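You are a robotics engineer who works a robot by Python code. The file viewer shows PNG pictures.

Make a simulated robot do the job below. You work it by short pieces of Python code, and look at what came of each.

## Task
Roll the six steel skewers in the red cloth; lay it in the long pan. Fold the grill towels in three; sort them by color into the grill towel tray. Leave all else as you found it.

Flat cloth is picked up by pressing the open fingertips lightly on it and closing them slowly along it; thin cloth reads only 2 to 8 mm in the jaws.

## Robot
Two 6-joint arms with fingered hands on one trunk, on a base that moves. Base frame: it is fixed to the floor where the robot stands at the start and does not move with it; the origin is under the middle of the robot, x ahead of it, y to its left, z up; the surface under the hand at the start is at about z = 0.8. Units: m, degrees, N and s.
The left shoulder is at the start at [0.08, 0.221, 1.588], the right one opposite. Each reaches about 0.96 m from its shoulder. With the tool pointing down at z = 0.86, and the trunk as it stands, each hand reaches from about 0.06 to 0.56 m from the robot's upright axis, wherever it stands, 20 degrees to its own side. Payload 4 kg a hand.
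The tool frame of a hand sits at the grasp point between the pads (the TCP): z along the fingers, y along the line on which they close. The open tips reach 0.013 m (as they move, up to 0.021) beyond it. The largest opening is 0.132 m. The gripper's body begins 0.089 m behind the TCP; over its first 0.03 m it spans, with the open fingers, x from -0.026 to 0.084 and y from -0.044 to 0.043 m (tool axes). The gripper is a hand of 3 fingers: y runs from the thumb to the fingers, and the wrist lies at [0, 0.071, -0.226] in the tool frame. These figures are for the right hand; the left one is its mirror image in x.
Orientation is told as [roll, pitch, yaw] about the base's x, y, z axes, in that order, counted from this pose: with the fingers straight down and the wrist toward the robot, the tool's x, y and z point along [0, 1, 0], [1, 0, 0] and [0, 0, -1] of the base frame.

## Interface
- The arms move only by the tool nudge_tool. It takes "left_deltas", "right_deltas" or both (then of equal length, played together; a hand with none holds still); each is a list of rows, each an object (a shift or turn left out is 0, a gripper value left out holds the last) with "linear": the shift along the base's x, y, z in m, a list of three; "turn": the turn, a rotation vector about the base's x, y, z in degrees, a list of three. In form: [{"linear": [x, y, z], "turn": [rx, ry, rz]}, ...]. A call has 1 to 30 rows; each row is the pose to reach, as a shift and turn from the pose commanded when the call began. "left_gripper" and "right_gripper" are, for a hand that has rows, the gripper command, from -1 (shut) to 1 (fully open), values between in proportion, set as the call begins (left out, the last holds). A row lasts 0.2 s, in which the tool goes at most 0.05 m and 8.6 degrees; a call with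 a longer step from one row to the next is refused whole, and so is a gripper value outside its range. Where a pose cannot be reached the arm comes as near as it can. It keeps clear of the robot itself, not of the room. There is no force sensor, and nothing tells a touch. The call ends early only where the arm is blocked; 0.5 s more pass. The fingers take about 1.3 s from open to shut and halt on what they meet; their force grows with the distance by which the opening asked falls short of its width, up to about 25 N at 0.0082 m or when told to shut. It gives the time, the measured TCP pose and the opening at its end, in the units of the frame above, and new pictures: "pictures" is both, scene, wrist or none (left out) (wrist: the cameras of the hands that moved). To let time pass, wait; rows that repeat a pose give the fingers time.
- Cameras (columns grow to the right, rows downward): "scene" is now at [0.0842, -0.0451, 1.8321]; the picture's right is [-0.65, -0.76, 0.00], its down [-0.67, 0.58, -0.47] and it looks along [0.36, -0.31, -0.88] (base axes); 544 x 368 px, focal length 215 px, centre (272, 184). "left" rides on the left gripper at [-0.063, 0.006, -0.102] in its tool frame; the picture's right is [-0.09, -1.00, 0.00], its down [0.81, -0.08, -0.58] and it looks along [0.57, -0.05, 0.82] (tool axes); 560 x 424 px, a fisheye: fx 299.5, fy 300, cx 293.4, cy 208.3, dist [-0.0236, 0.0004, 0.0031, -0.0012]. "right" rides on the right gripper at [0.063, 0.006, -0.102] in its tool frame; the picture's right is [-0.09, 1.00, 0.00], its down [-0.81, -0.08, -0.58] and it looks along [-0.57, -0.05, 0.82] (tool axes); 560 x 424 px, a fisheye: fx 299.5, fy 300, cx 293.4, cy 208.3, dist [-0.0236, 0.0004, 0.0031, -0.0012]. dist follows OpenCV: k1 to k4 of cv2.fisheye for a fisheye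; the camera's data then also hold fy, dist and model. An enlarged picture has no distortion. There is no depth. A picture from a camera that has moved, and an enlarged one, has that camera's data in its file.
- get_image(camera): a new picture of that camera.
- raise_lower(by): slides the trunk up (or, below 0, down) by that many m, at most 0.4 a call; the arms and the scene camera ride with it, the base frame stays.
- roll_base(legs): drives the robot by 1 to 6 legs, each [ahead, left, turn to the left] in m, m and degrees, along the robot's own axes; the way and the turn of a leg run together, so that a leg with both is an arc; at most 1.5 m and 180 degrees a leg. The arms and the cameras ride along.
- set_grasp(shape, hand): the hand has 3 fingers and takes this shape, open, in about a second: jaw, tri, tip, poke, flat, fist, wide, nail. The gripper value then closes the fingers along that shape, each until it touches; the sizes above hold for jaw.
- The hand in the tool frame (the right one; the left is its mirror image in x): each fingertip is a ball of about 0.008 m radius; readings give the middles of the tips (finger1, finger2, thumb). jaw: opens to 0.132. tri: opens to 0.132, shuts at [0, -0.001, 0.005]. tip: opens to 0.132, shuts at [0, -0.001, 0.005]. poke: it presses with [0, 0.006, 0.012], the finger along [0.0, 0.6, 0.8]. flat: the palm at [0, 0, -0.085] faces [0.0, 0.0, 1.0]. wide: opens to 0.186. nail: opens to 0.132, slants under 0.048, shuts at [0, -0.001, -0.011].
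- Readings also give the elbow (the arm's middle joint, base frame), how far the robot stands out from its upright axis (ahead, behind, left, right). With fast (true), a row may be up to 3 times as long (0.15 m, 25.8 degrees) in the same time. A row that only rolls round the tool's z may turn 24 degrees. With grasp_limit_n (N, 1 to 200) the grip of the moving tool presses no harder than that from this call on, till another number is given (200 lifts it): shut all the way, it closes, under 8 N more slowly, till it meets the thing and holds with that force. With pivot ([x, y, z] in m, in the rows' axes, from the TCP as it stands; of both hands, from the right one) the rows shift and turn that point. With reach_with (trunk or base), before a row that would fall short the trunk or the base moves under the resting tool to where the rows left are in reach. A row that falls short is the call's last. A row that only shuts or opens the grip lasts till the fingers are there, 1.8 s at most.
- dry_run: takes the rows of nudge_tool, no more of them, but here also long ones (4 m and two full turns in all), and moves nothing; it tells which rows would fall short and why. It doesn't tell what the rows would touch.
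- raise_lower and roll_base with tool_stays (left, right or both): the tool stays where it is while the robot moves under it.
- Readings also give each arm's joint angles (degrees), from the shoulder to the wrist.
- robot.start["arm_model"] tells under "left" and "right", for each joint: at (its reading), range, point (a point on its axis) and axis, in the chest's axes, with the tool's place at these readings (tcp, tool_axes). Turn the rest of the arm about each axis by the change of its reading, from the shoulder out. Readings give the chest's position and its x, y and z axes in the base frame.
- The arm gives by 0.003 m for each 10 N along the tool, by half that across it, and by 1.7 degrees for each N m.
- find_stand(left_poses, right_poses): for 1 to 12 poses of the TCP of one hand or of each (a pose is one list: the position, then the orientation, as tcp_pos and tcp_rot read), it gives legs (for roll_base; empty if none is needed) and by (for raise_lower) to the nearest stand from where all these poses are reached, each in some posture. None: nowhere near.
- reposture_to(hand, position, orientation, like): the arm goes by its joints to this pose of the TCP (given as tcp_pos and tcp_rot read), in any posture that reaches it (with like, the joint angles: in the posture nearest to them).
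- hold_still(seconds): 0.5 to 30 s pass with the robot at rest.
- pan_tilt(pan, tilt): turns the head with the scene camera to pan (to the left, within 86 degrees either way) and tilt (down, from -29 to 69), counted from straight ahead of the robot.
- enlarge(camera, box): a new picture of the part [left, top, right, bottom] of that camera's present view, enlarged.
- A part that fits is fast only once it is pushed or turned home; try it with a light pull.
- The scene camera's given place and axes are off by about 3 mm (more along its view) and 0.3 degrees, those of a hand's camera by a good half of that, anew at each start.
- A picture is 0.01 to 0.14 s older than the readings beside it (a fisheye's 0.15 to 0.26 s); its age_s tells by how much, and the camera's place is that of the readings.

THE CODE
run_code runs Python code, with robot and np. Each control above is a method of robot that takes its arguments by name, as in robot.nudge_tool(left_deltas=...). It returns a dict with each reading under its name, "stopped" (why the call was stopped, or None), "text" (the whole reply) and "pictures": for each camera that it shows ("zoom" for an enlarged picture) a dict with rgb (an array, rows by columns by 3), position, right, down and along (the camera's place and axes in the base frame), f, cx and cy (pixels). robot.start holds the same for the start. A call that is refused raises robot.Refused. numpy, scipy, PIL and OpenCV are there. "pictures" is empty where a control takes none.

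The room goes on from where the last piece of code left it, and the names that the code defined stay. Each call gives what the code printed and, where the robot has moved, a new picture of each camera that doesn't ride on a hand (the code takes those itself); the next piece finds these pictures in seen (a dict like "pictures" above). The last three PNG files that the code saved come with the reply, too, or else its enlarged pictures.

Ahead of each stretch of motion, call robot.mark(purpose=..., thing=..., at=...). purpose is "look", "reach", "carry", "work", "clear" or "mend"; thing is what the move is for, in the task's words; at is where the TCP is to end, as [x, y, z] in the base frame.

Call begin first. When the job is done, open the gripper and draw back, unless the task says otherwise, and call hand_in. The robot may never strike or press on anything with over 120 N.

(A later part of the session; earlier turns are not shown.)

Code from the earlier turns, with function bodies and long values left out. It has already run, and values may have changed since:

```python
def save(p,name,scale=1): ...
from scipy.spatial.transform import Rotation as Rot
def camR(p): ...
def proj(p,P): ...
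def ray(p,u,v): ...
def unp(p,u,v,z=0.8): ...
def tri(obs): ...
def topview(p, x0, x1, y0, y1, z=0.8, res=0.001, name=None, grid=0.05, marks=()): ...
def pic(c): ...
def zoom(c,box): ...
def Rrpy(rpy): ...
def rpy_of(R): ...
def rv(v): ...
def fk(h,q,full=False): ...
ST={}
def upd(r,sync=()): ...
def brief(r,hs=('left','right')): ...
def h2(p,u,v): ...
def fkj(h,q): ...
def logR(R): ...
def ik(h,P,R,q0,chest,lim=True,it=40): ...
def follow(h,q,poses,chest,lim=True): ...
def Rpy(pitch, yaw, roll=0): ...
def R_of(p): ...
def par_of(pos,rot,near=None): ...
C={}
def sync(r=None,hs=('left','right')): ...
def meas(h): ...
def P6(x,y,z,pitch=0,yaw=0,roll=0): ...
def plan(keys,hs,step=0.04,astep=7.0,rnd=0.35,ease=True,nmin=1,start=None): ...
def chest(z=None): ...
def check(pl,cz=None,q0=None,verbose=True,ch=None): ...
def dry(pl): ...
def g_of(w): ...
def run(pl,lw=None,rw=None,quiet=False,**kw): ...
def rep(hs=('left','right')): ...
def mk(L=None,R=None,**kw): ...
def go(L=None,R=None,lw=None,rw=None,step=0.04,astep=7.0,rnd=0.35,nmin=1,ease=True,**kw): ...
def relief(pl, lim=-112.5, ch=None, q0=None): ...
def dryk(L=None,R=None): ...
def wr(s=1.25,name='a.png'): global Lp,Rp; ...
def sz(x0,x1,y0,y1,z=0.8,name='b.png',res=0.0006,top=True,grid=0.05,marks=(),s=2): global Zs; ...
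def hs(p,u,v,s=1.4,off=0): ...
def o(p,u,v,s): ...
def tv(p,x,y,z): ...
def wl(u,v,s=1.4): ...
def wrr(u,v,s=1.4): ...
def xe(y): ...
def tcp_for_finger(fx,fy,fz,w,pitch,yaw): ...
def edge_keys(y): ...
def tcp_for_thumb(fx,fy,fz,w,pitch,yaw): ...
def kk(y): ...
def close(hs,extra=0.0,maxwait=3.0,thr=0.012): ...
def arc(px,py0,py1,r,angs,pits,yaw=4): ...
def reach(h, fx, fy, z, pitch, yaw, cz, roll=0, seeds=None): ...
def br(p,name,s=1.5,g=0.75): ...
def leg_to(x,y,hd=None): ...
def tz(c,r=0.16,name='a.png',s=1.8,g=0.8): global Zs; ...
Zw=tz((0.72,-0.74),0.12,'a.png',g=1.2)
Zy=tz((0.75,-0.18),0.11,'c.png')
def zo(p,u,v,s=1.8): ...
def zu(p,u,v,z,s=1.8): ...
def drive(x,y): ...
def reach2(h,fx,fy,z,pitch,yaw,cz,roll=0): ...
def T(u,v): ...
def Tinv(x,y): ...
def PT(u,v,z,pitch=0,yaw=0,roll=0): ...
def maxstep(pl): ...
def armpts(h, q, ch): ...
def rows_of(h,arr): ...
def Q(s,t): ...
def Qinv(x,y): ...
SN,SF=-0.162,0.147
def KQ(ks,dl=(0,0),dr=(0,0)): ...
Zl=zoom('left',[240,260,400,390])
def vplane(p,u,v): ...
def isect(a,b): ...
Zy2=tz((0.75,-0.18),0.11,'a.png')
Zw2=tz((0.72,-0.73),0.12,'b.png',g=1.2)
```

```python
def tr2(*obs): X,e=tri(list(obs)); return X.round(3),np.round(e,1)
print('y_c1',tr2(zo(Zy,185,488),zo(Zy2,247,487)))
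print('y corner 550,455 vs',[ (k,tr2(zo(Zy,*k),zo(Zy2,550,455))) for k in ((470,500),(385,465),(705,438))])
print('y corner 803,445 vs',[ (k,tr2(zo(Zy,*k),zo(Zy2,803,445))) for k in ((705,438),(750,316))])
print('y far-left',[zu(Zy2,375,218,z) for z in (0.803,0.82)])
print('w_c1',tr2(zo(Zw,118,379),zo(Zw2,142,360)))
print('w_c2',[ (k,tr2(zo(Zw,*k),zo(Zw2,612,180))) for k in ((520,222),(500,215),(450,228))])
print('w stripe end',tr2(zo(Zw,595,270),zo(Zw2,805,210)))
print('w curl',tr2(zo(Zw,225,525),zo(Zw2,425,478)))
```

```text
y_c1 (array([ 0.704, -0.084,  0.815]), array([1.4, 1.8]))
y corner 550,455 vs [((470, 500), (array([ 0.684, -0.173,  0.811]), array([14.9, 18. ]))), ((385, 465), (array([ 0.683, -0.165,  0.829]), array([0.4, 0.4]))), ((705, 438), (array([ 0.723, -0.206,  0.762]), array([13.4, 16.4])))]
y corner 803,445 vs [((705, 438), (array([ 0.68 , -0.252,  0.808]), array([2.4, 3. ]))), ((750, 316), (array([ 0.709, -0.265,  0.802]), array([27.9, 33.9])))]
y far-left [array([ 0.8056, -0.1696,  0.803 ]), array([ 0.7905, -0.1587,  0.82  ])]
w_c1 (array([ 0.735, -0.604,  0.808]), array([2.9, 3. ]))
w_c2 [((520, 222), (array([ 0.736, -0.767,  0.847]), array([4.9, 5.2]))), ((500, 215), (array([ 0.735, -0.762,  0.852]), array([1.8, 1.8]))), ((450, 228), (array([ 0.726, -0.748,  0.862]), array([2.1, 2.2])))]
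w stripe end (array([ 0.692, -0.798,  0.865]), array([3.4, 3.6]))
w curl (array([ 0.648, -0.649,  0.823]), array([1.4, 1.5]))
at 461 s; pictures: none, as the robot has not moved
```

```python
def B2W(fx,fy):
    c=ST['chest position']; h=np.radians(ST['robot x, y, heading'][2]); return np.array([c[0]+fx*np.cos(h)-fy*np.sin(h),c[1]+fx*np.sin(h)+fy*np.cos(h)])
pl=mk(L=[P6(0.625,0.46,0.93,0,86.7),P6(*B2W(0.64,0.13),0.97,0,86.7)],R=[P6(0.33,0.45,0.93,0,-93),P6(*B2W(0.58,-0.14),0.97,0,-93)],step=0.045)
check(pl); d=dry(pl); assert 'short' not in d
robot.mark(purpose='reach',thing='yellow grill towel',at=[0.70,-0.05,0.97])
run(pl,lw=0.04,rw=0.04)
def drive2(pts):
    t0=ST['t']; bx,by,h=ST['robot x, y, heading']; c,s=np.cos(np.radians(h)),np.sin(np.radians(h)); legs=[]
    for x,y in pts:
        dx,dy=x-bx,y-by; legs.append([float(c*dx+s*dy),float(-s*dx+c*dy),0.0]); bx,by=x,y
    try:
        r=upd(robot.roll_base(legs=legs))
        if r['stopped']: print('STOP',r['text'])
    except robot.Refused as e:
        print('refused',e); upd(robot.hold_still(seconds=0.5))
    sync(); print('base',ST['robot x, y, heading'],'dt',round(ST['t']-t0,1)); rep()
drive2([(-0.05,0.12),(0.05,-0.14)])
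wr(1.4,'w.png')
Zy3=tz((0.74,-0.17),0.12,'a.png')
```

```text
left n 9 bad [] min [  -5.   32.    0.   63.   40. -104.   99.] max [ -2.  35.   0.  78.  41. -93. 105.] maxstep 4.0
right n 9 bad [] min [ -39.    1.    0.   93.   30. -109.  108.] max [ -1.  23.   0. 115.  43. -86. 135.] maxstep 6.0
t463.7 left [ 0.6022  0.4892  0.9688  0.3756 86.6     0.423 ] err mm [ 0.  -0.8 -1.2] w 0.0398 tipz [0.0048, 0.0058, 0.0041] chest 1.408
t463.7 right [  0.5258   0.2228   0.9683   0.11   -92.9     -0.1947] err mm [-1.9 -0.8 -1.7] w 0.0410 tipz [0.0052, 0.0049, 0.0044] chest 1.408
base [0.0551, -0.1364, -3.4] dt 3.6
t467.3 left [ 0.7022 -0.0419  0.9691  0.2806 86.4     0.3182] err mm [0. 0. 0.] w 0.0398 tipz [0.0048, 0.0058, 0.0041] chest 1.4078
t467.3 right [  0.6252  -0.3076   0.9684   0.0167 -93.2     -0.2995] err mm [0. 0. 0.] w 0.0410 tipz [0.0052, 0.0049, 0.0044] chest 1.4078
at 467 s; pictures: scene, w.png, a.png
```

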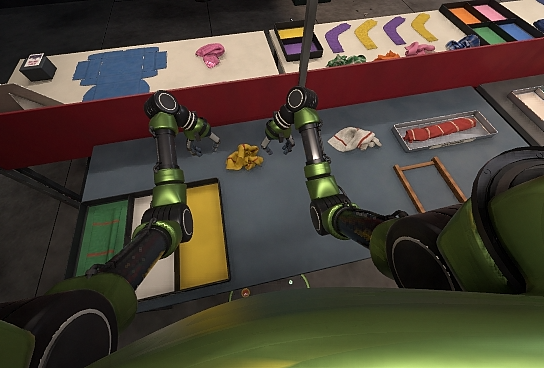

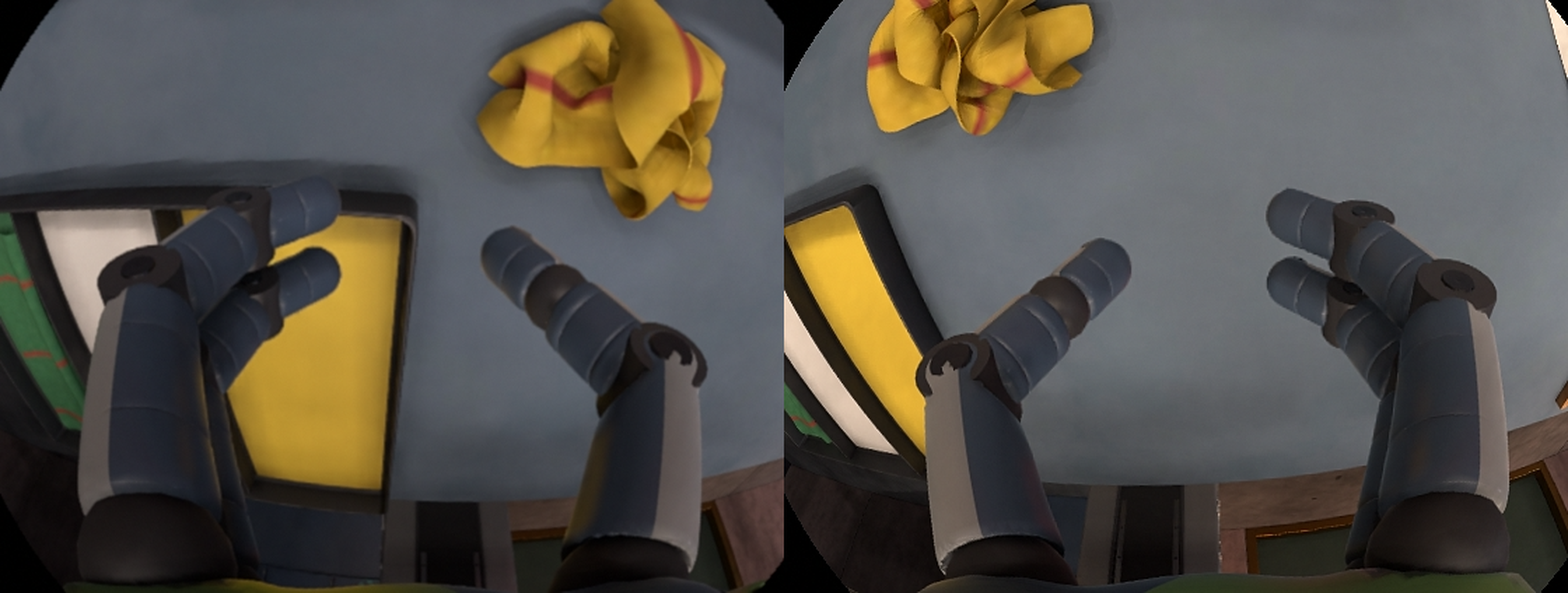

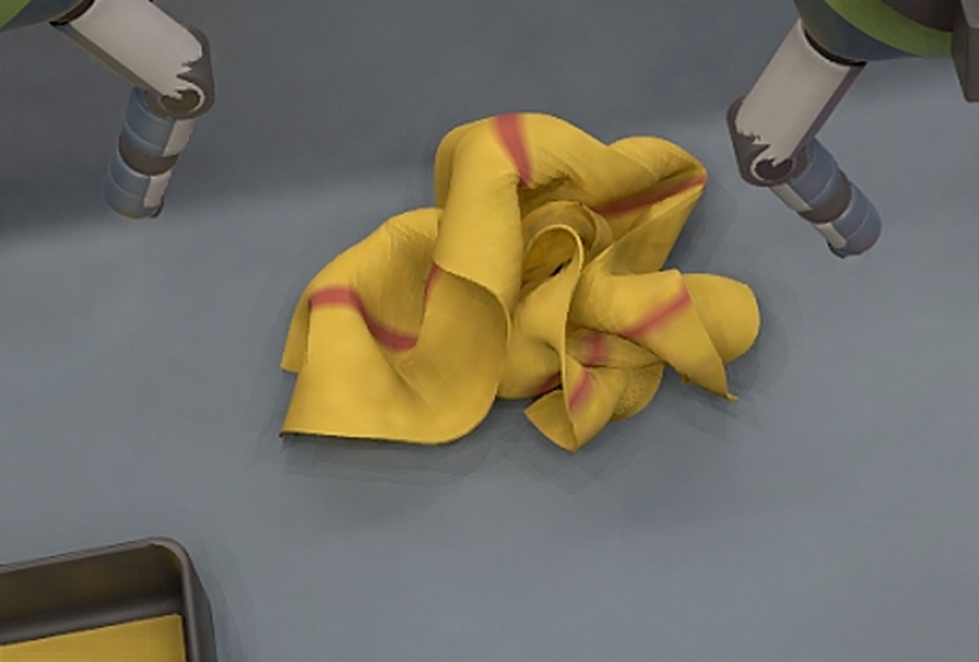

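```python
Yl=zoom('left',[335,0,525,165]); br(Yl,'a.png',1.9,0.7)
Yr=zoom('right',[50,0,230,110]); br(Yr,'b.png',1.9,0.7)
Zy3=tz((0.74,-0.175),0.085,'c.png',s=2.2)
```

```text
at 467 s; pictures: a.png, b.png, c.png
```

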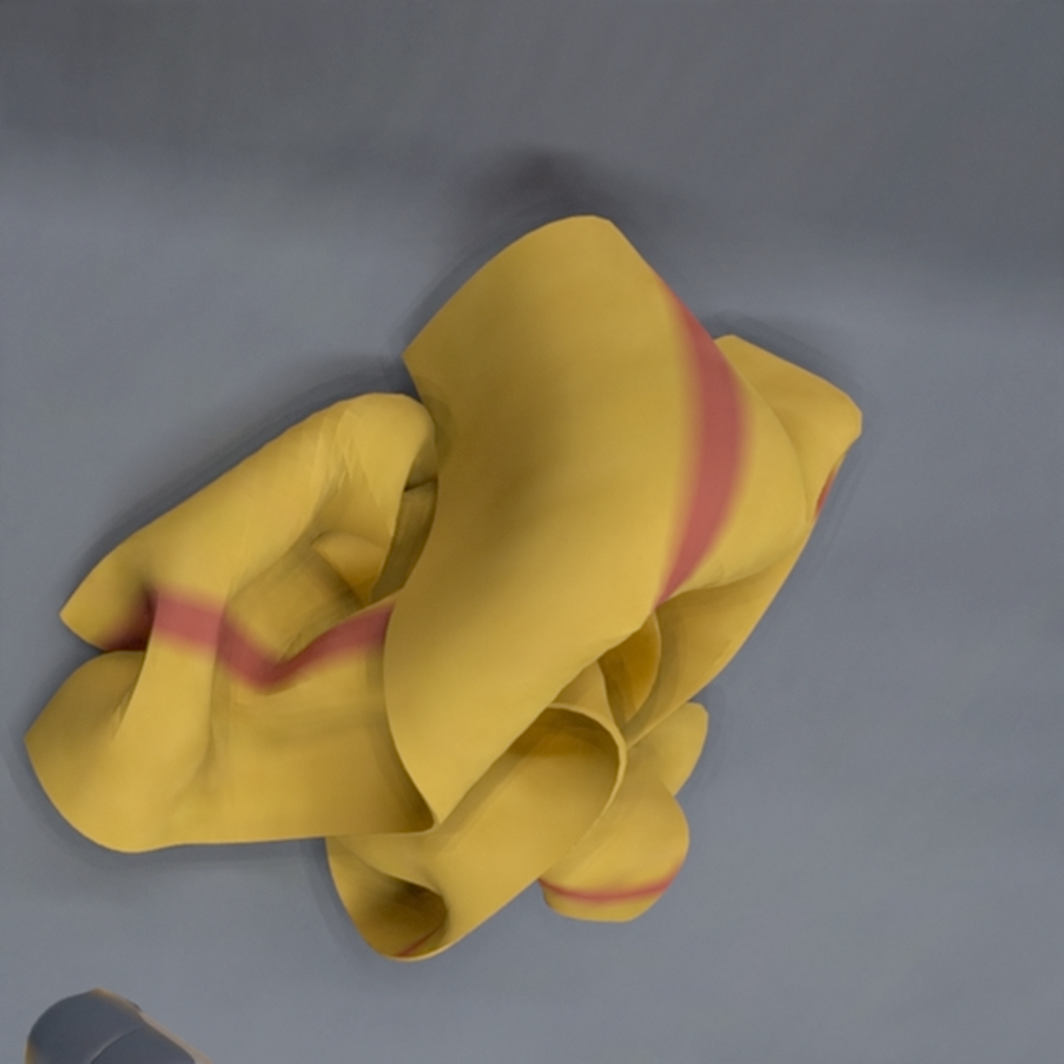

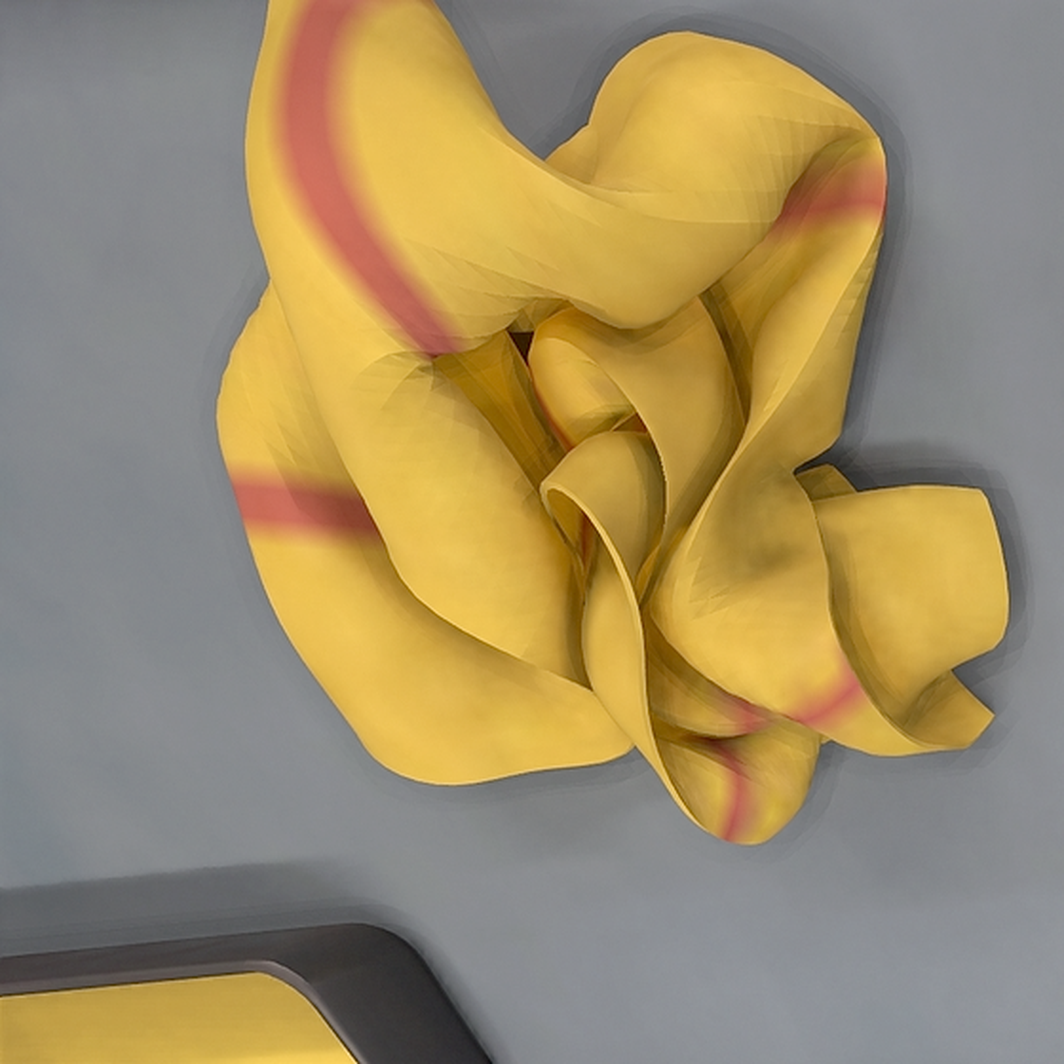

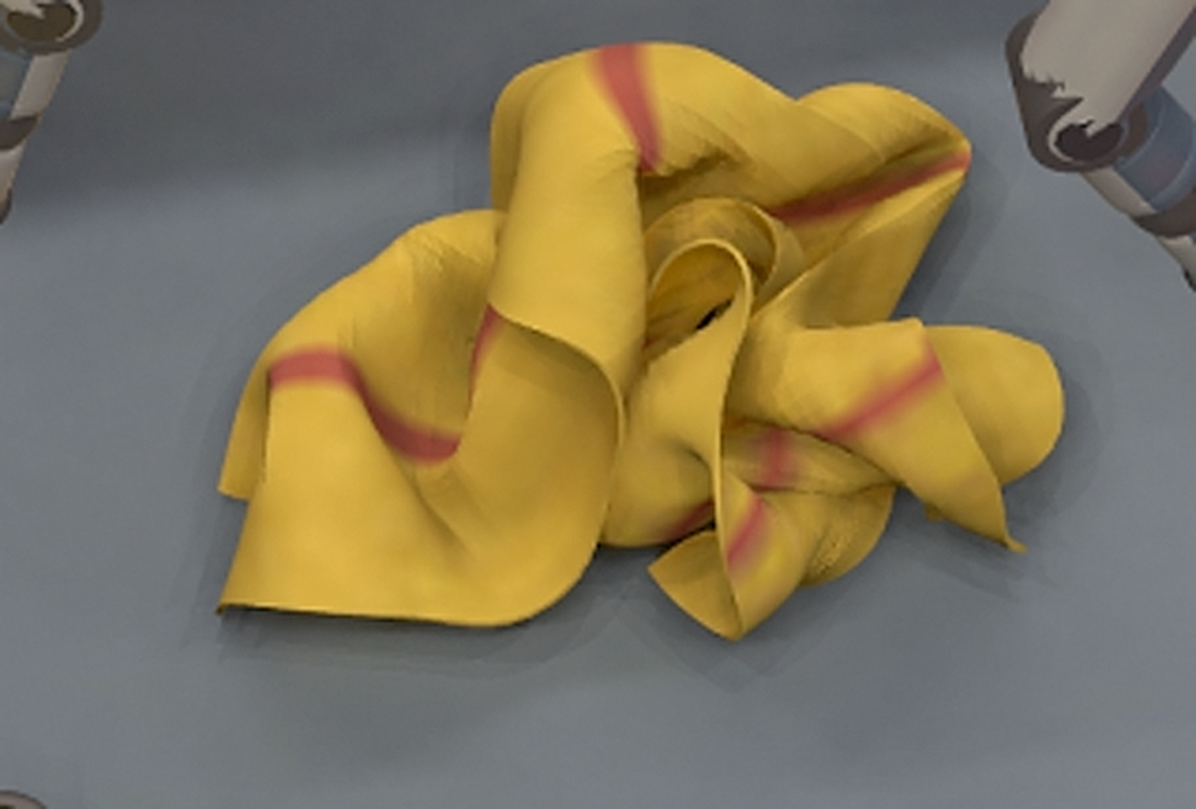

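```python
yl=lambda u,v: zo(Yl,u,v,1.9); yr=lambda u,v: zo(Yr,u,v,1.9); y3=lambda u,v: zo(Zy3,u,v,2.2); y2=lambda u,v: zo(Zy2,u,v); y1=lambda u,v: zo(Zy,u,v)
print('P1',tr2(yl(25,742),y3(218,610),y2(247,487),y1(185,488)))
print('P2',tr2(yl(402,357),y2(375,218)))
print('P3',tr2(yr(993,715),y3(1025,550),y1(705,438)), tr2(yr(993,715),y3(1025,550)))
print('P3 kink',tr2(yr(968,748),y3(1008,542),y2(803,445)))
print('stripe3 at long edge',tr2(yr(858,680),y3(938,362),y2(808,288)))
print('P4',tr2(y3(650,570),y2(550,455),y1(385,465)))
def epi(src,dsts,zs=np.arange(0.80,0.875,0.01)):
    for z in zs:
        X=unp(*src,z); print(round(z,3),X.round(3),[((proj(p,X)+0.5)*s-0.5).round() for p,s in dsts])
print('apex'); epi(yl(600,217),[(Zy2,1.8),(Zy3,2.2)])
print('short edge pt'); epi(yl(440,455),[(Zy2,1.8),(Zy3,2.2)])
```

```text
P1 (array([ 0.708, -0.084,  0.812]), array([ 9.4, 10.1,  3.4,  8.6]))
P2 (array([ 0.792, -0.155,  0.818]), array([10.4,  8. ]))
P3 (array([ 0.678, -0.25 ,  0.809]), array([6.9, 3.3, 6.3])) (array([ 0.676, -0.25 ,  0.816]), array([2., 2.]))
P3 kink (array([ 0.672, -0.244,  0.824]), array([3.2, 6.9, 4.5]))
stripe3 at long edge (array([ 0.69 , -0.237,  0.867]), array([3.8, 2.6, 3.4]))
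P4 (array([ 0.682, -0.169,  0.83 ]), array([12.6,  8.4,  6.2]))
apex
0.8 [ 0.819 -0.193  0.8  ] [array([426., 182.]), array([614., 118.])]
0.81 [ 0.817 -0.187  0.81 ] [array([420., 165.]), array([585., 102.])]
0.82 [ 0.815 -0.182  0.82 ] [array([414., 148.]), array([556.,  86.])]
0.83 [ 0.813 -0.176  0.83 ] [array([408., 131.]), array([526.,  69.])]
0.84 [ 0.811 -0.17   0.84 ] [array([401., 114.]), array([495.,  52.])]
0.85 [ 0.809 -0.165  0.85 ] [array([395.,  96.]), array([463.,  35.])]
0.86 [ 0.806 -0.159  0.86 ] [array([388.,  78.]), array([431.,  18.])]
0.87 [ 0.804 -0.153  0.87 ] [array([382.,  59.]), array([398.,  -0.])]
short edge pt
0.8 [ 0.777 -0.175  0.8  ] [array([424., 288.]), array([571., 285.])]
0.81 [ 0.777 -0.17   0.81 ] [array([418., 268.]), array([543., 264.])]
0.82 [ 0.776 -0.165  0.82 ] [array([412., 248.]), array([514., 243.])]
0.83 [ 0.776 -0.16   0.83 ] [array([406., 227.]), array([484., 222.])]
0.84 [ 0.775 -0.155  0.84 ] [array([400., 206.]), array([454., 200.])]
0.85 [ 0.775 -0.15   0.85 ] [array([393., 185.]), array([424., 177.])]
0.86 [ 0.774 -0.145  0.86 ] [array([387., 163.]), array([393., 154.])]
0.87 [ 0.774 -0.14   0.87 ] [array([380., 141.]), array([361., 131.])]
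at 467 s; pictures: none, as the robot has not moved
```

```python
def curve3(pa,A,pb,Bc,zs=np.arange(0.80,0.88,0.0005)):
    # for each pixel of A (obs maker pa) find height where it falls on polyline Bc in view pb
    Bp=np.array([pb(*b)[1:] for b in Bc]); cam=pb(0,0)[0]
    D=np.vstack([np.linspace(Bp[i],Bp[i+1],30) for i in range(len(Bp)-1)])
    out=[]
    for a in A:
        best=None
        for z in zs:
            X=unp(*pa(*a),z); e=np.linalg.norm(D-proj(cam,X),axis=1).min()
            if best is None or e<best[0]: best=(e,X)
        out.append(best[1]); print(a,best[1].round(4),round(best[0],1))
    return np.array(out)
E1=curve3(yl,[(25,742),(45,785),(80,830),(125,852),(200,845),(300,838)],y3,[(218,612),(225,604),(300,611),(400,620),(500,625),(560,600),(600,545),(622,430)])
print('P1',tr2(yl(25,742),y3(218,612)))
```

```text
(25, 742) [ 0.7099 -0.0816  0.8045] 14.9
(45, 785) [ 0.702  -0.0863  0.8185] 6.5
(80, 830) [ 0.6942 -0.0946  0.8325] 0.3
(125, 852) [ 0.6888 -0.1076  0.8325] 0.3
(200, 845) [ 0.6875 -0.132   0.82  ] 0.6
(300, 838) [ 0.6903 -0.1596  0.82  ] 0.6
P1 (array([ 0.711, -0.085,  0.805]), array([6.6, 7.4]))
at 467 s; pictures: none, as the robot has not moved
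```

```python
pl=mk(L=[P6(0.665,-0.085,0.90,-40,25),P6(0.668,-0.100,0.845,-45,-3)],step=0.03,astep=8)
pl=relief(pl,-113.5); check(pl); print(maxstep(pl)); d=dry(pl); print(d); assert 'short' not in d
robot.mark(purpose='reach',thing='yellow grill towel: corner',at=[0.705,-0.101,0.835])
run(pl,lw=0.03)
wr(1.4,'w.png')
Zy4=tz((0.72,-0.14),0.085,'c.png',s=1.8)
```

```text
left n 14 bad [] min [ -21.   11.    0.   79.   -4. -107.   22.] max [ -3.  31.   0.  94.  41. -94. 101.] maxstep 7.0
(np.float64(7.8), np.float64(0.016))
every row is in reach
left fingertips at the last pose, as now bent (base frame): [[0.691, -0.115, 0.861], [0.692, -0.091, 0.861], [0.65, -0.1, 0.821]]
t470.7 left [  0.6684  -0.1026   0.8453 -45.2727  -3.0417  -0.1176] err mm [ 0.4 -2.6  0.3] w 0.0306 tipz [0.0064, 0.0063, 0.0041] chest 1.4067
at 471 s; pictures: scene, w.png, c.png
```

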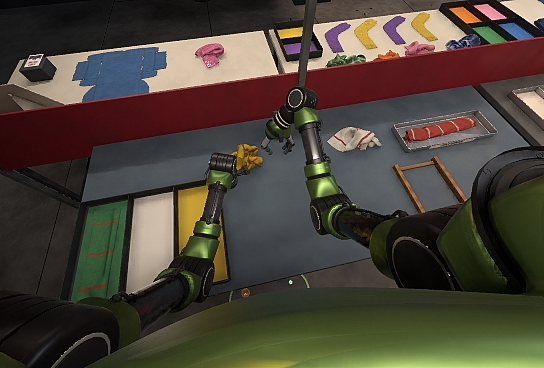

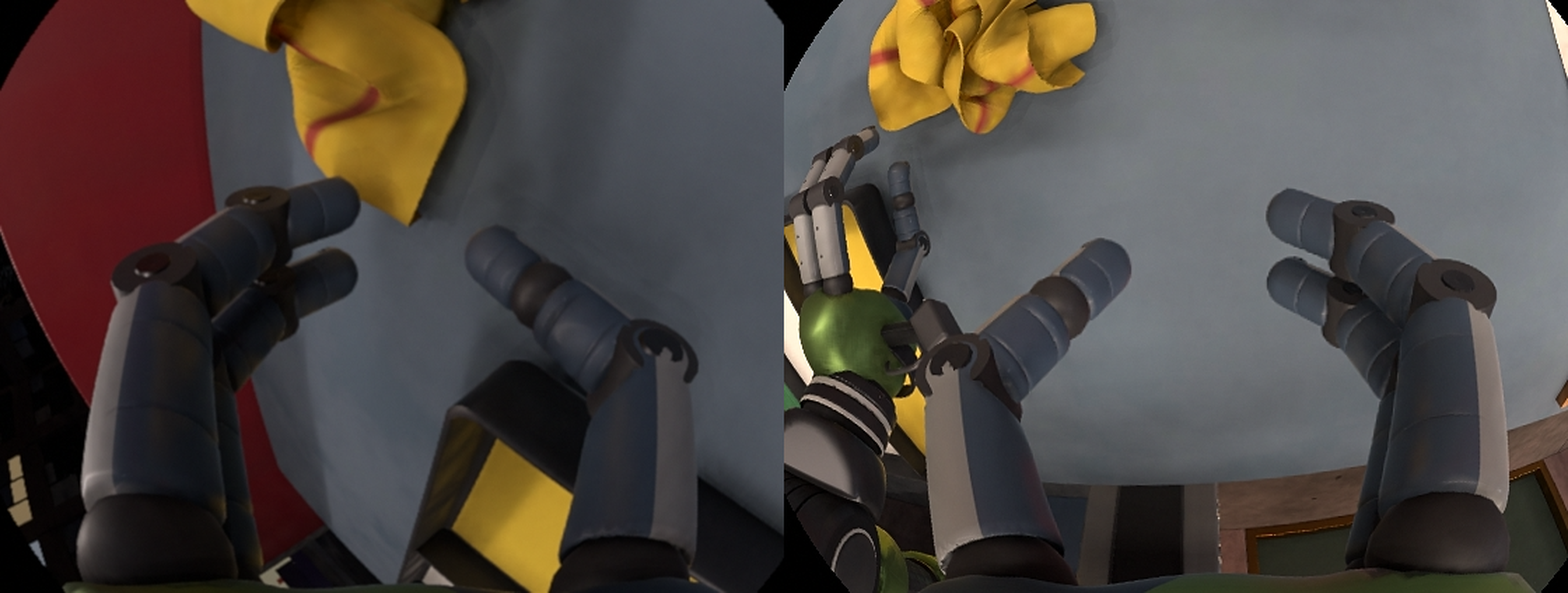

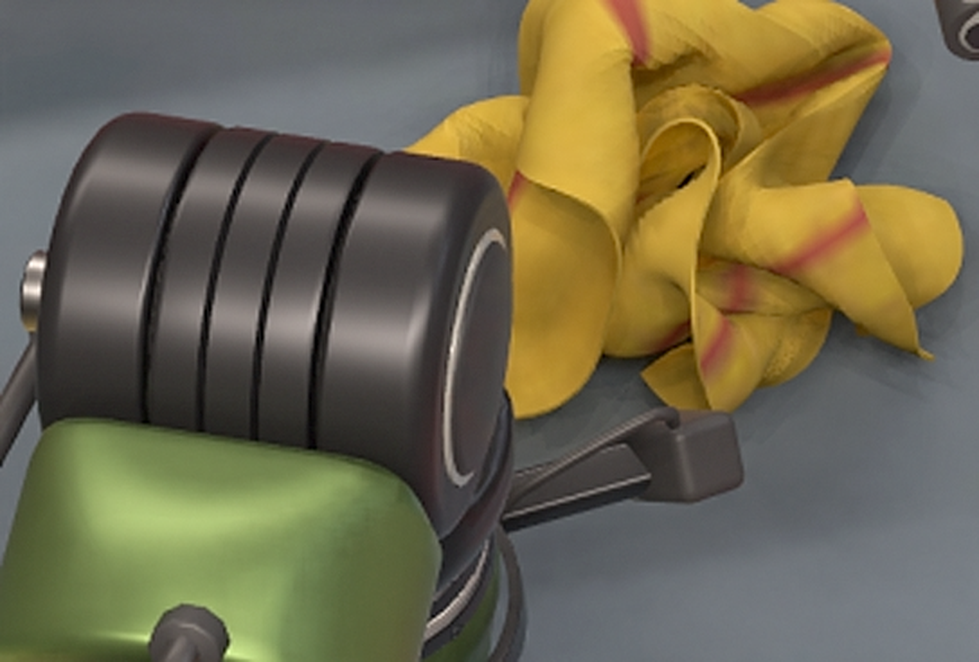

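```python
Yl2=zoom('left',[225,20,365,175]); br(Yl2,'a.png',1.6,0.7)
E1=curve3(yl,[(25,742),(45,785),(80,830),(125,852),(200,845)],lambda u,v:wl(u,v),[(419,216),(412,225),(425,185),(443,143),(460,115),(467,85),(462,50),(447,30)])
print('hood top',tr2(wl(412,225),wrr(884,131)))
```

```text
(25, 742) [ 0.7092 -0.0822  0.801 ] 4.4
(45, 785) [ 0.6999 -0.0878  0.81  ] 6.0
(80, 830) [ 0.6909 -0.0972  0.821 ] 1.6
(125, 852) [ 0.6859 -0.1102  0.8235] 0.5
(200, 845) [ 0.6844 -0.1357  0.81  ] 0.2
hood top (array([ 0.689, -0.099,  0.824]), array([1.7, 0.8]))
at 471 s; pictures: a.png
```

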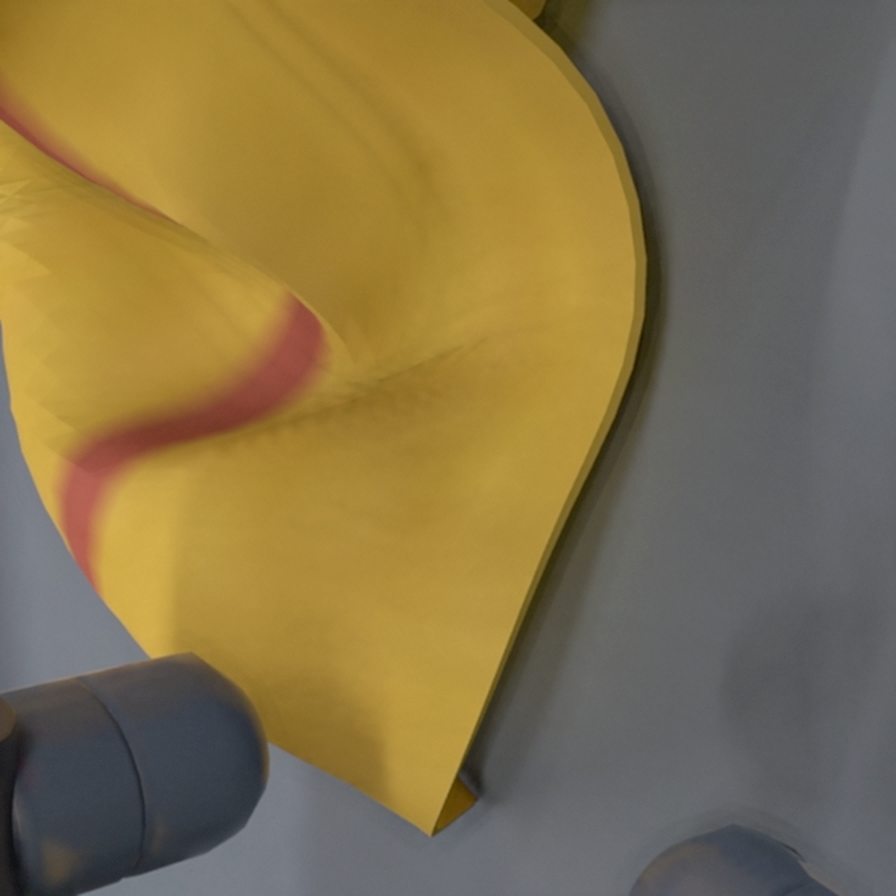

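```python
go(L=[P6(0.680,-0.101,0.8305,-45,-3),P6(0.704,-0.101,0.8297,-45,-3)],step=0.01)
wr(1.4,'w0.png')
close(['left'])
wr(1.4,'w.png')
```

```text
t472.3 left [  0.7028  -0.1036   0.8295 -45.1679  -3.      -0.1511] err mm [-1.2 -2.6 -0.2] w 0.0306 tipz [0.0064, 0.0063, 0.0041] chest 1.4067
left t474.0 w 0.0001 finger-thumb gaps mm [14.6 13. ] thumb [ 0.0009 -0.0073  0.0064]
at 474 s; pictures: scene, w0.png, w.png
```

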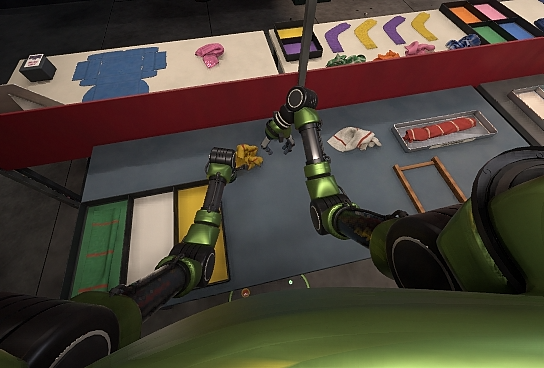

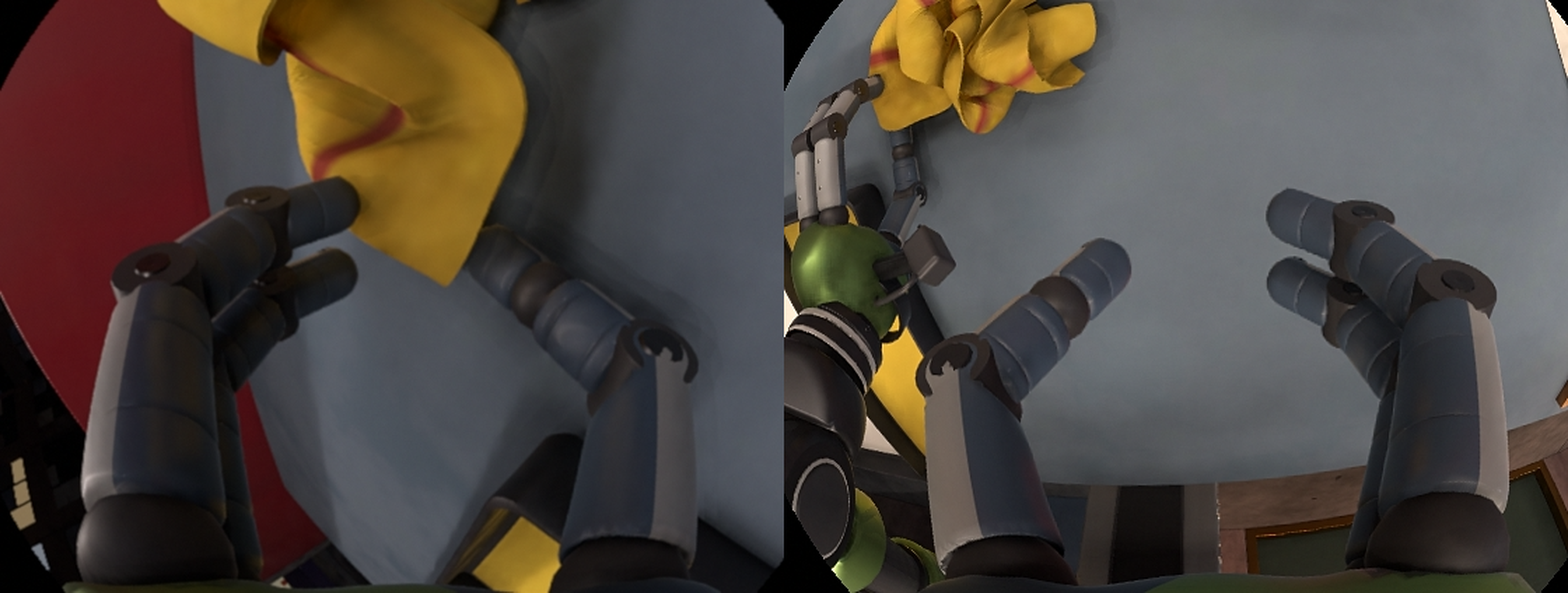

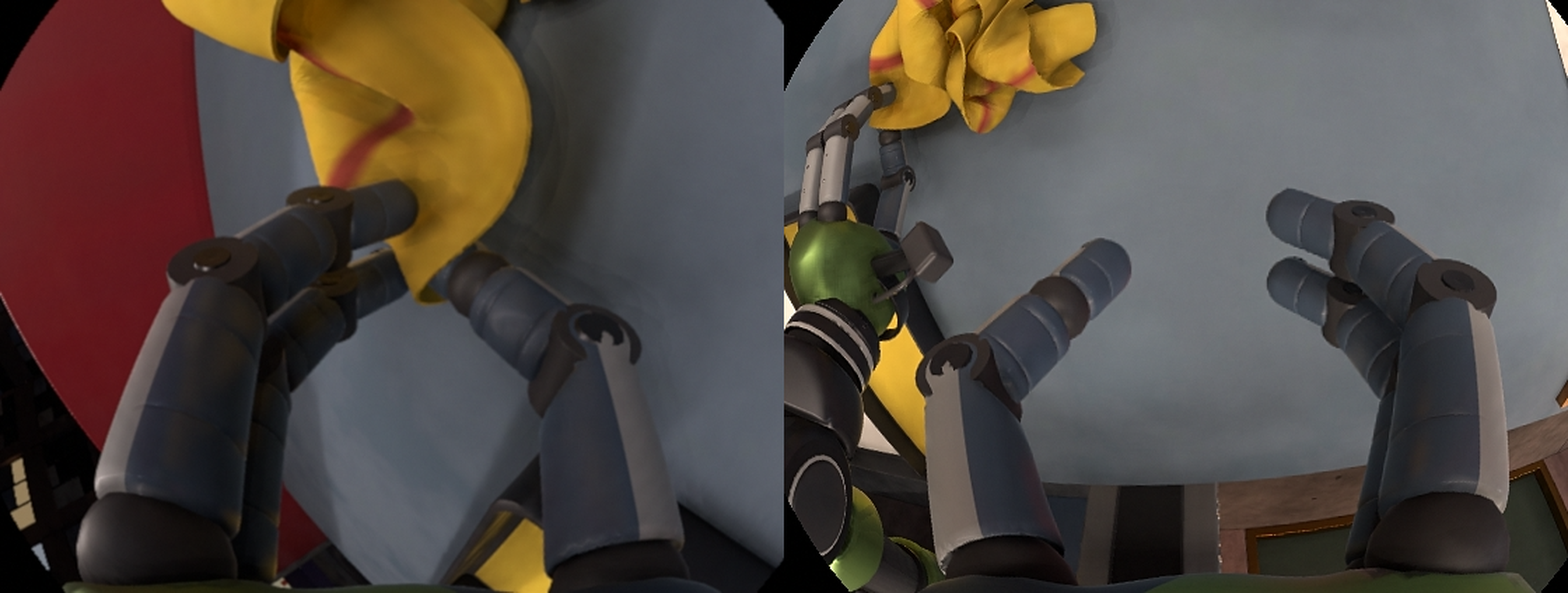

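```python
T0=R_of(P6(0,0,0)); print(T0.round())
def PZ(pos,zd,xd,near=None):
    z=np.array(zd,float); z/=np.linalg.norm(z); x=np.array(xd,float); x-=z*(x@z); x/=np.linalg.norm(x); y=np.cross(z,x)
    r,p,w=Rot.from_matrix(np.c_[x,y,z]@T0.T).as_euler('XYZ',degrees=True)
    if near is not None: w+=360*round((near[4]-w)/360)
    return P6(*pos,p,w,r)
def azel(az,el): a,e=np.radians([az,el]); return [np.cos(a)*np.cos(e),np.sin(a)*np.cos(e),np.sin(e)]
robot.mark(purpose='work',thing='yellow grill towel: spread it',at=[0.60,-0.12,1.22])
upd(robot.raise_lower(by=0.10)); sync()
pr=PZ([0.49,-0.30,1.0],azel(45,-20),[0,0,1]); print(pr)
pl=mk(L=[P6(0.66,-0.115,1.05,-48,-3),P6(0.62,-0.12,1.24,-58,-3)],R=[P6(0.55,-0.34,1.03,-25,-70,25),pr],step=0.035,astep=8)
pl=relief(pl,-113.5); check(pl); print(maxstep(pl),pl['left'][-1]); d=dry(pl); print(d); assert 'short' not in d
run(pl)
print(ST['left_fingertips'])
wr(1.4,'w.png')
sz(0.5,0.72,-0.3,0.05,z=1.03,name='s.png',top=False)
```

```text
[[ 0.  1.  0.]
 [ 1.  0.  0.]
 [ 0.  0. -1.]]
[  0.49    -0.3      1.     -41.6411 -18.8817  62.7637]
left n 12 bad [] min [ -32.    9.    0.   80.  -21. -113.   21.] max [-20.  15.   0. 130.  -4. -91.  23.] maxstep 5.0
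right n 12 bad [] min [   1.  -11.    0.   96.   46. -113.    3.] max [  24.   20.    0.  105.   72. -108.  104.] maxstep 11.0
(np.float64(8.0), np.float64(0.034)) [  0.62    -0.12     1.24   -71.1145  -3.       0.    ]
every row is in reach
left fingertips at the last pose, as now bent (base frame): [[0.626, -0.131, 1.245], [0.627, -0.107, 1.245], [0.623, -0.118, 1.237]]
right fingertips at the last pose, as now bent (base frame): [[0.516, -0.313, 1.01], [0.51, -0.318, 0.988], [0.472, -0.276, 0.999]]
t480.0 left [  0.6204  -0.1194   1.2418 -71.0786  -2.8488   0.4492] err mm [0.4 0.6 1.8] w 0.0001 tipz [0.0051, 0.0065, 0.0045] chest 1.5061
t480.0 right [  0.4915  -0.3005   1.0012 -41.7863 -19.0891  62.5551] err mm [ 1.5 -0.5  1.2] w 0.0410 tipz [0.0052, 0.0049, 0.0044] chest 1.5061
[[-0.0121, 0.0044, 0.0051], [0.0123, 0.0048, 0.0065], [-0.0004, -0.0034, 0.0045]]
at 481 s; pictures: scene, w.png, s.png
```

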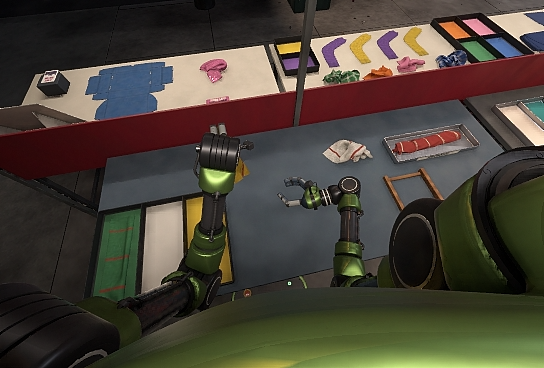

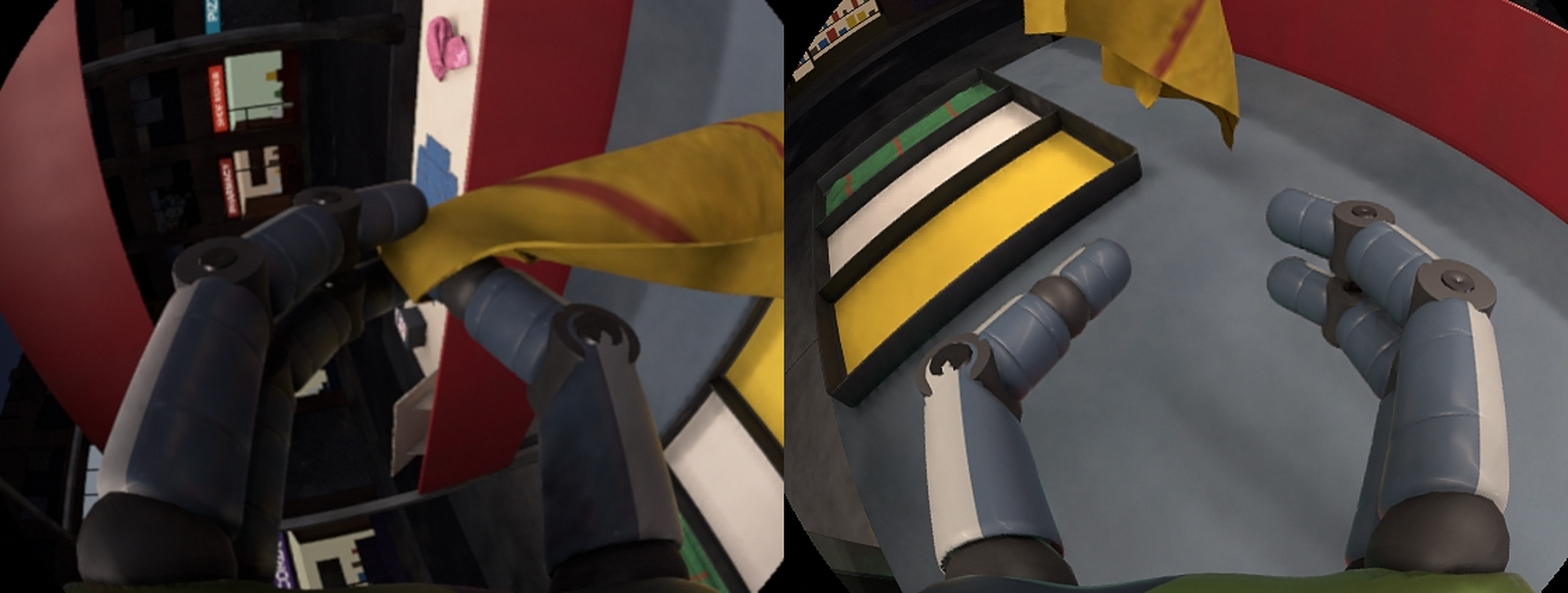

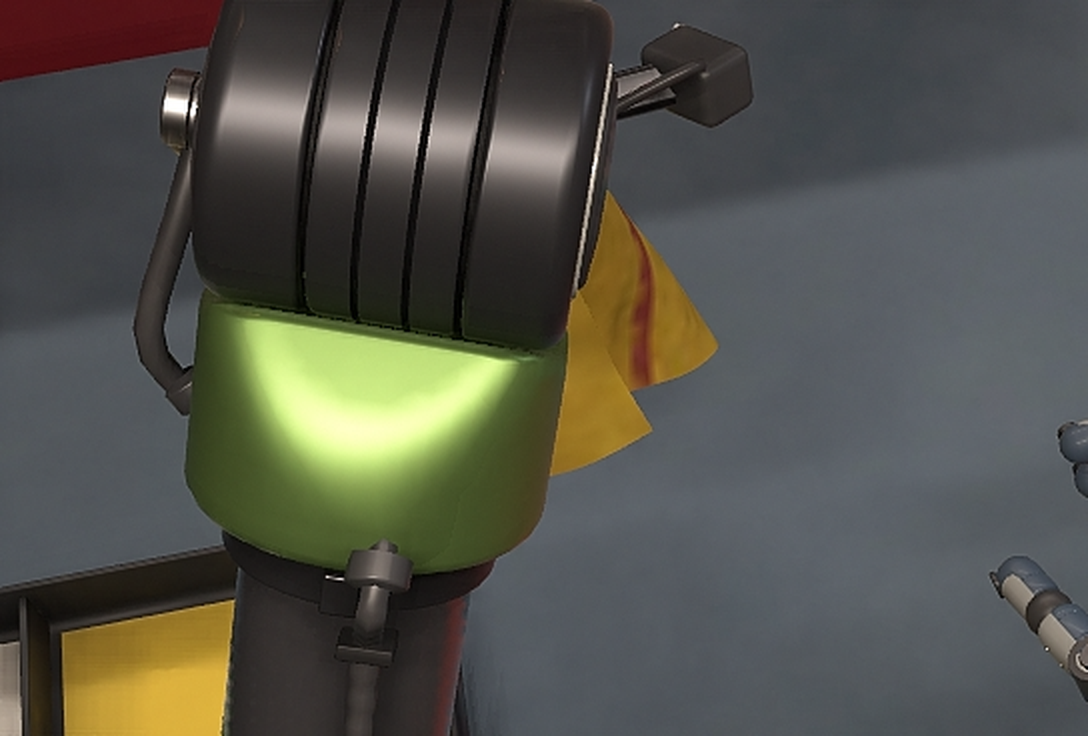

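```python
Yr=zoom('right',[150,0,340,125]); br(Yr,'b.png',1.7,0.6)
Yl=zoom('left',[330,50,560,260]); br(Yl,'a.png',1.5,0.6)
Zs=sz(0.55,0.68,-0.22,-0.08,z=1.0,name='s.png',top=False)
```

```text
at 485 s; pictures: b.png, a.png, s.png
```

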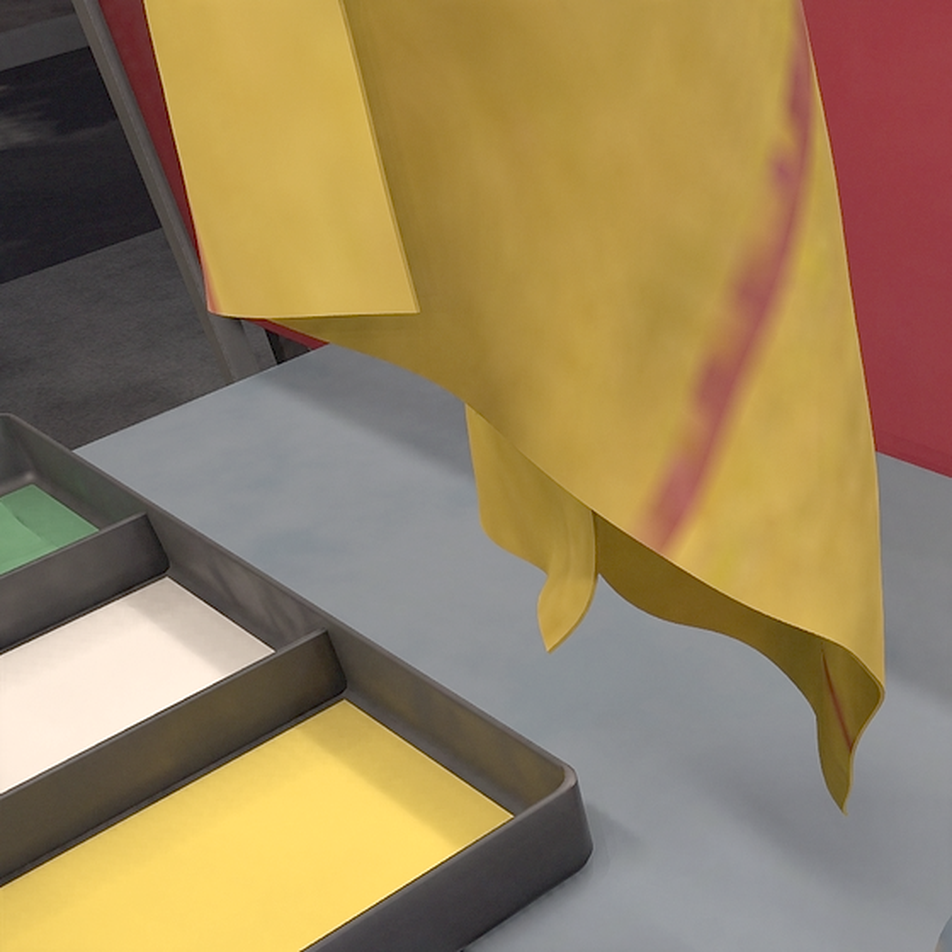

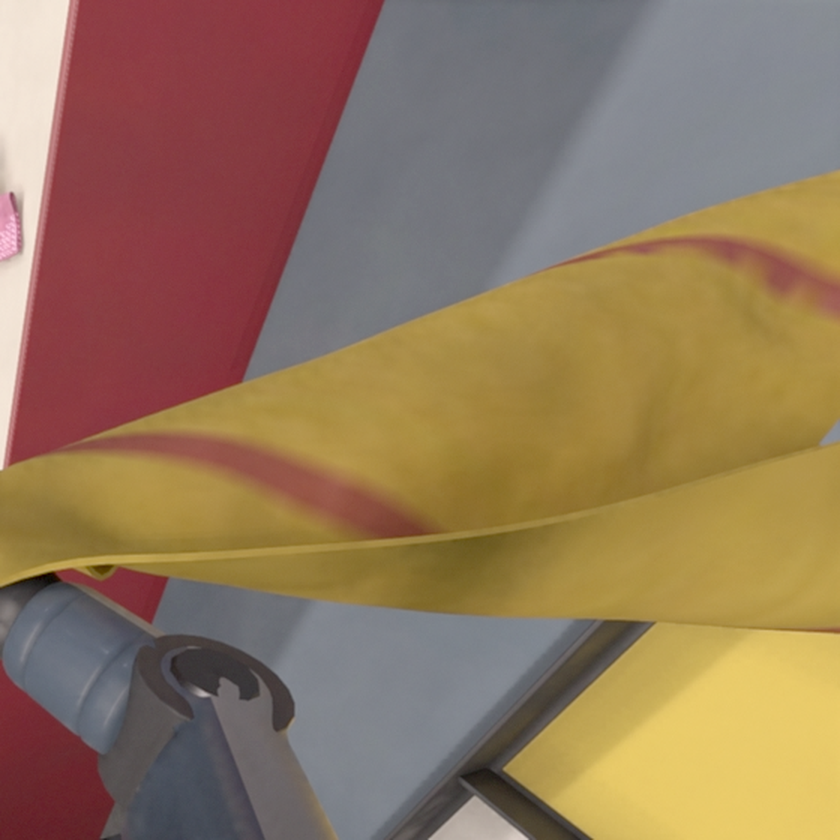

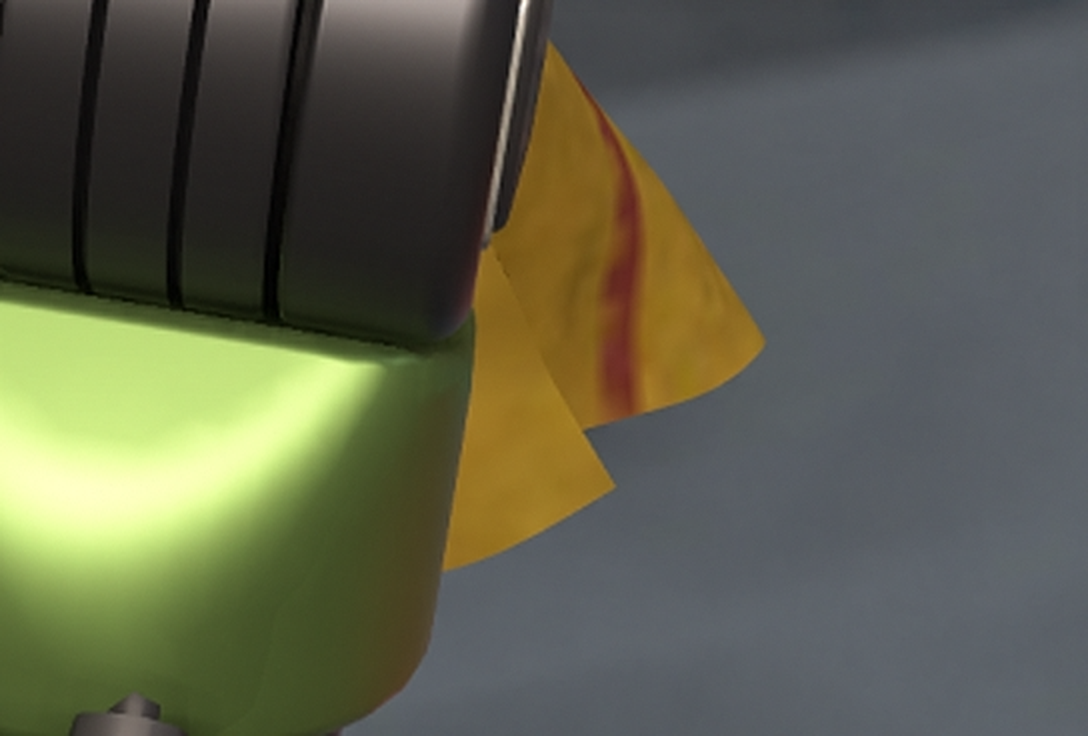

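```python
yr=lambda u,v: zo(Yr,u,v,1.7); ys=lambda u,v: zo(Zs,u,v,2); yl=lambda u,v: zo(Yl,u,v,1.5)
print('P2',tr2(yr(419,312),ys(616,487)))
def curve3d(pa,A,pb,Bc,ds=np.arange(0.05,1.2,0.0005)):
    Bp=np.array([pb(*b)[1:] for b in Bc]); cam=pb(0,0)[0]
    D=np.vstack([np.linspace(Bp[i],Bp[i+1],40) for i in range(len(Bp)-1)]); out=[]
    for a in A:
        p,u,v=pa(*a); d=ray(p,u,v); d=d/np.linalg.norm(d); X=np.array(p['position'])+ds[:,None]*d
        e=np.linalg.norm(proj(cam,X)[:,None,:]-D[None],axis=2).min(1); i=e.argmin(); out.append(X[i]); print(a,X[i].round(4),round(e[i],1))
    return np.array(out)
print('bottom edge'); curve3d(ys,[(560,519),(500,549),(445,570)],yr,[(419,312),(330,316),(250,317),(208,313)])
print('short edge'); curve3d(ys,[(585,430),(545,358),(495,252)],yr,[(419,312),(385,170),(345,0)])
print('main sheet stripe end',tr2(yr(658,545),ys(620,418)))
print('main sheet bottom'); curve3d(ys,[(585,430),(700,393),(765,345)],yr,[(260,320),(440,385),(595,510),(700,578),(840,640),(885,695)])
```

```text
P2 (array([ 0.566, -0.158,  1.027]), array([4.9, 3.2]))
bottom edge
(560, 519) [ 0.5606 -0.1454  1.0273] 0.4
(500, 549) [ 0.5581 -0.1323  1.0256] 0.8
(445, 570) [ 0.557  -0.1205  1.0243] 0.7
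short edge
(585, 430) [ 0.5707 -0.1546  1.0424] 0.8
(545, 358) [ 0.5764 -0.1504  1.0634] 7.1
(495, 252) [ 0.6019 -0.1458  1.0656] 80.6
main sheet stripe end (array([ 0.612, -0.162,  0.973]), array([4. , 3.3]))
main sheet bottom
(585, 430) [ 0.6159 -0.1544  0.9668] 0.3
(700, 393) [ 0.6235 -0.1815  0.9583] 0.6
(765, 345) [ 0.6478 -0.1999  0.9323] 7.6
at 485 s; pictures: none, as the robot has not moved
```

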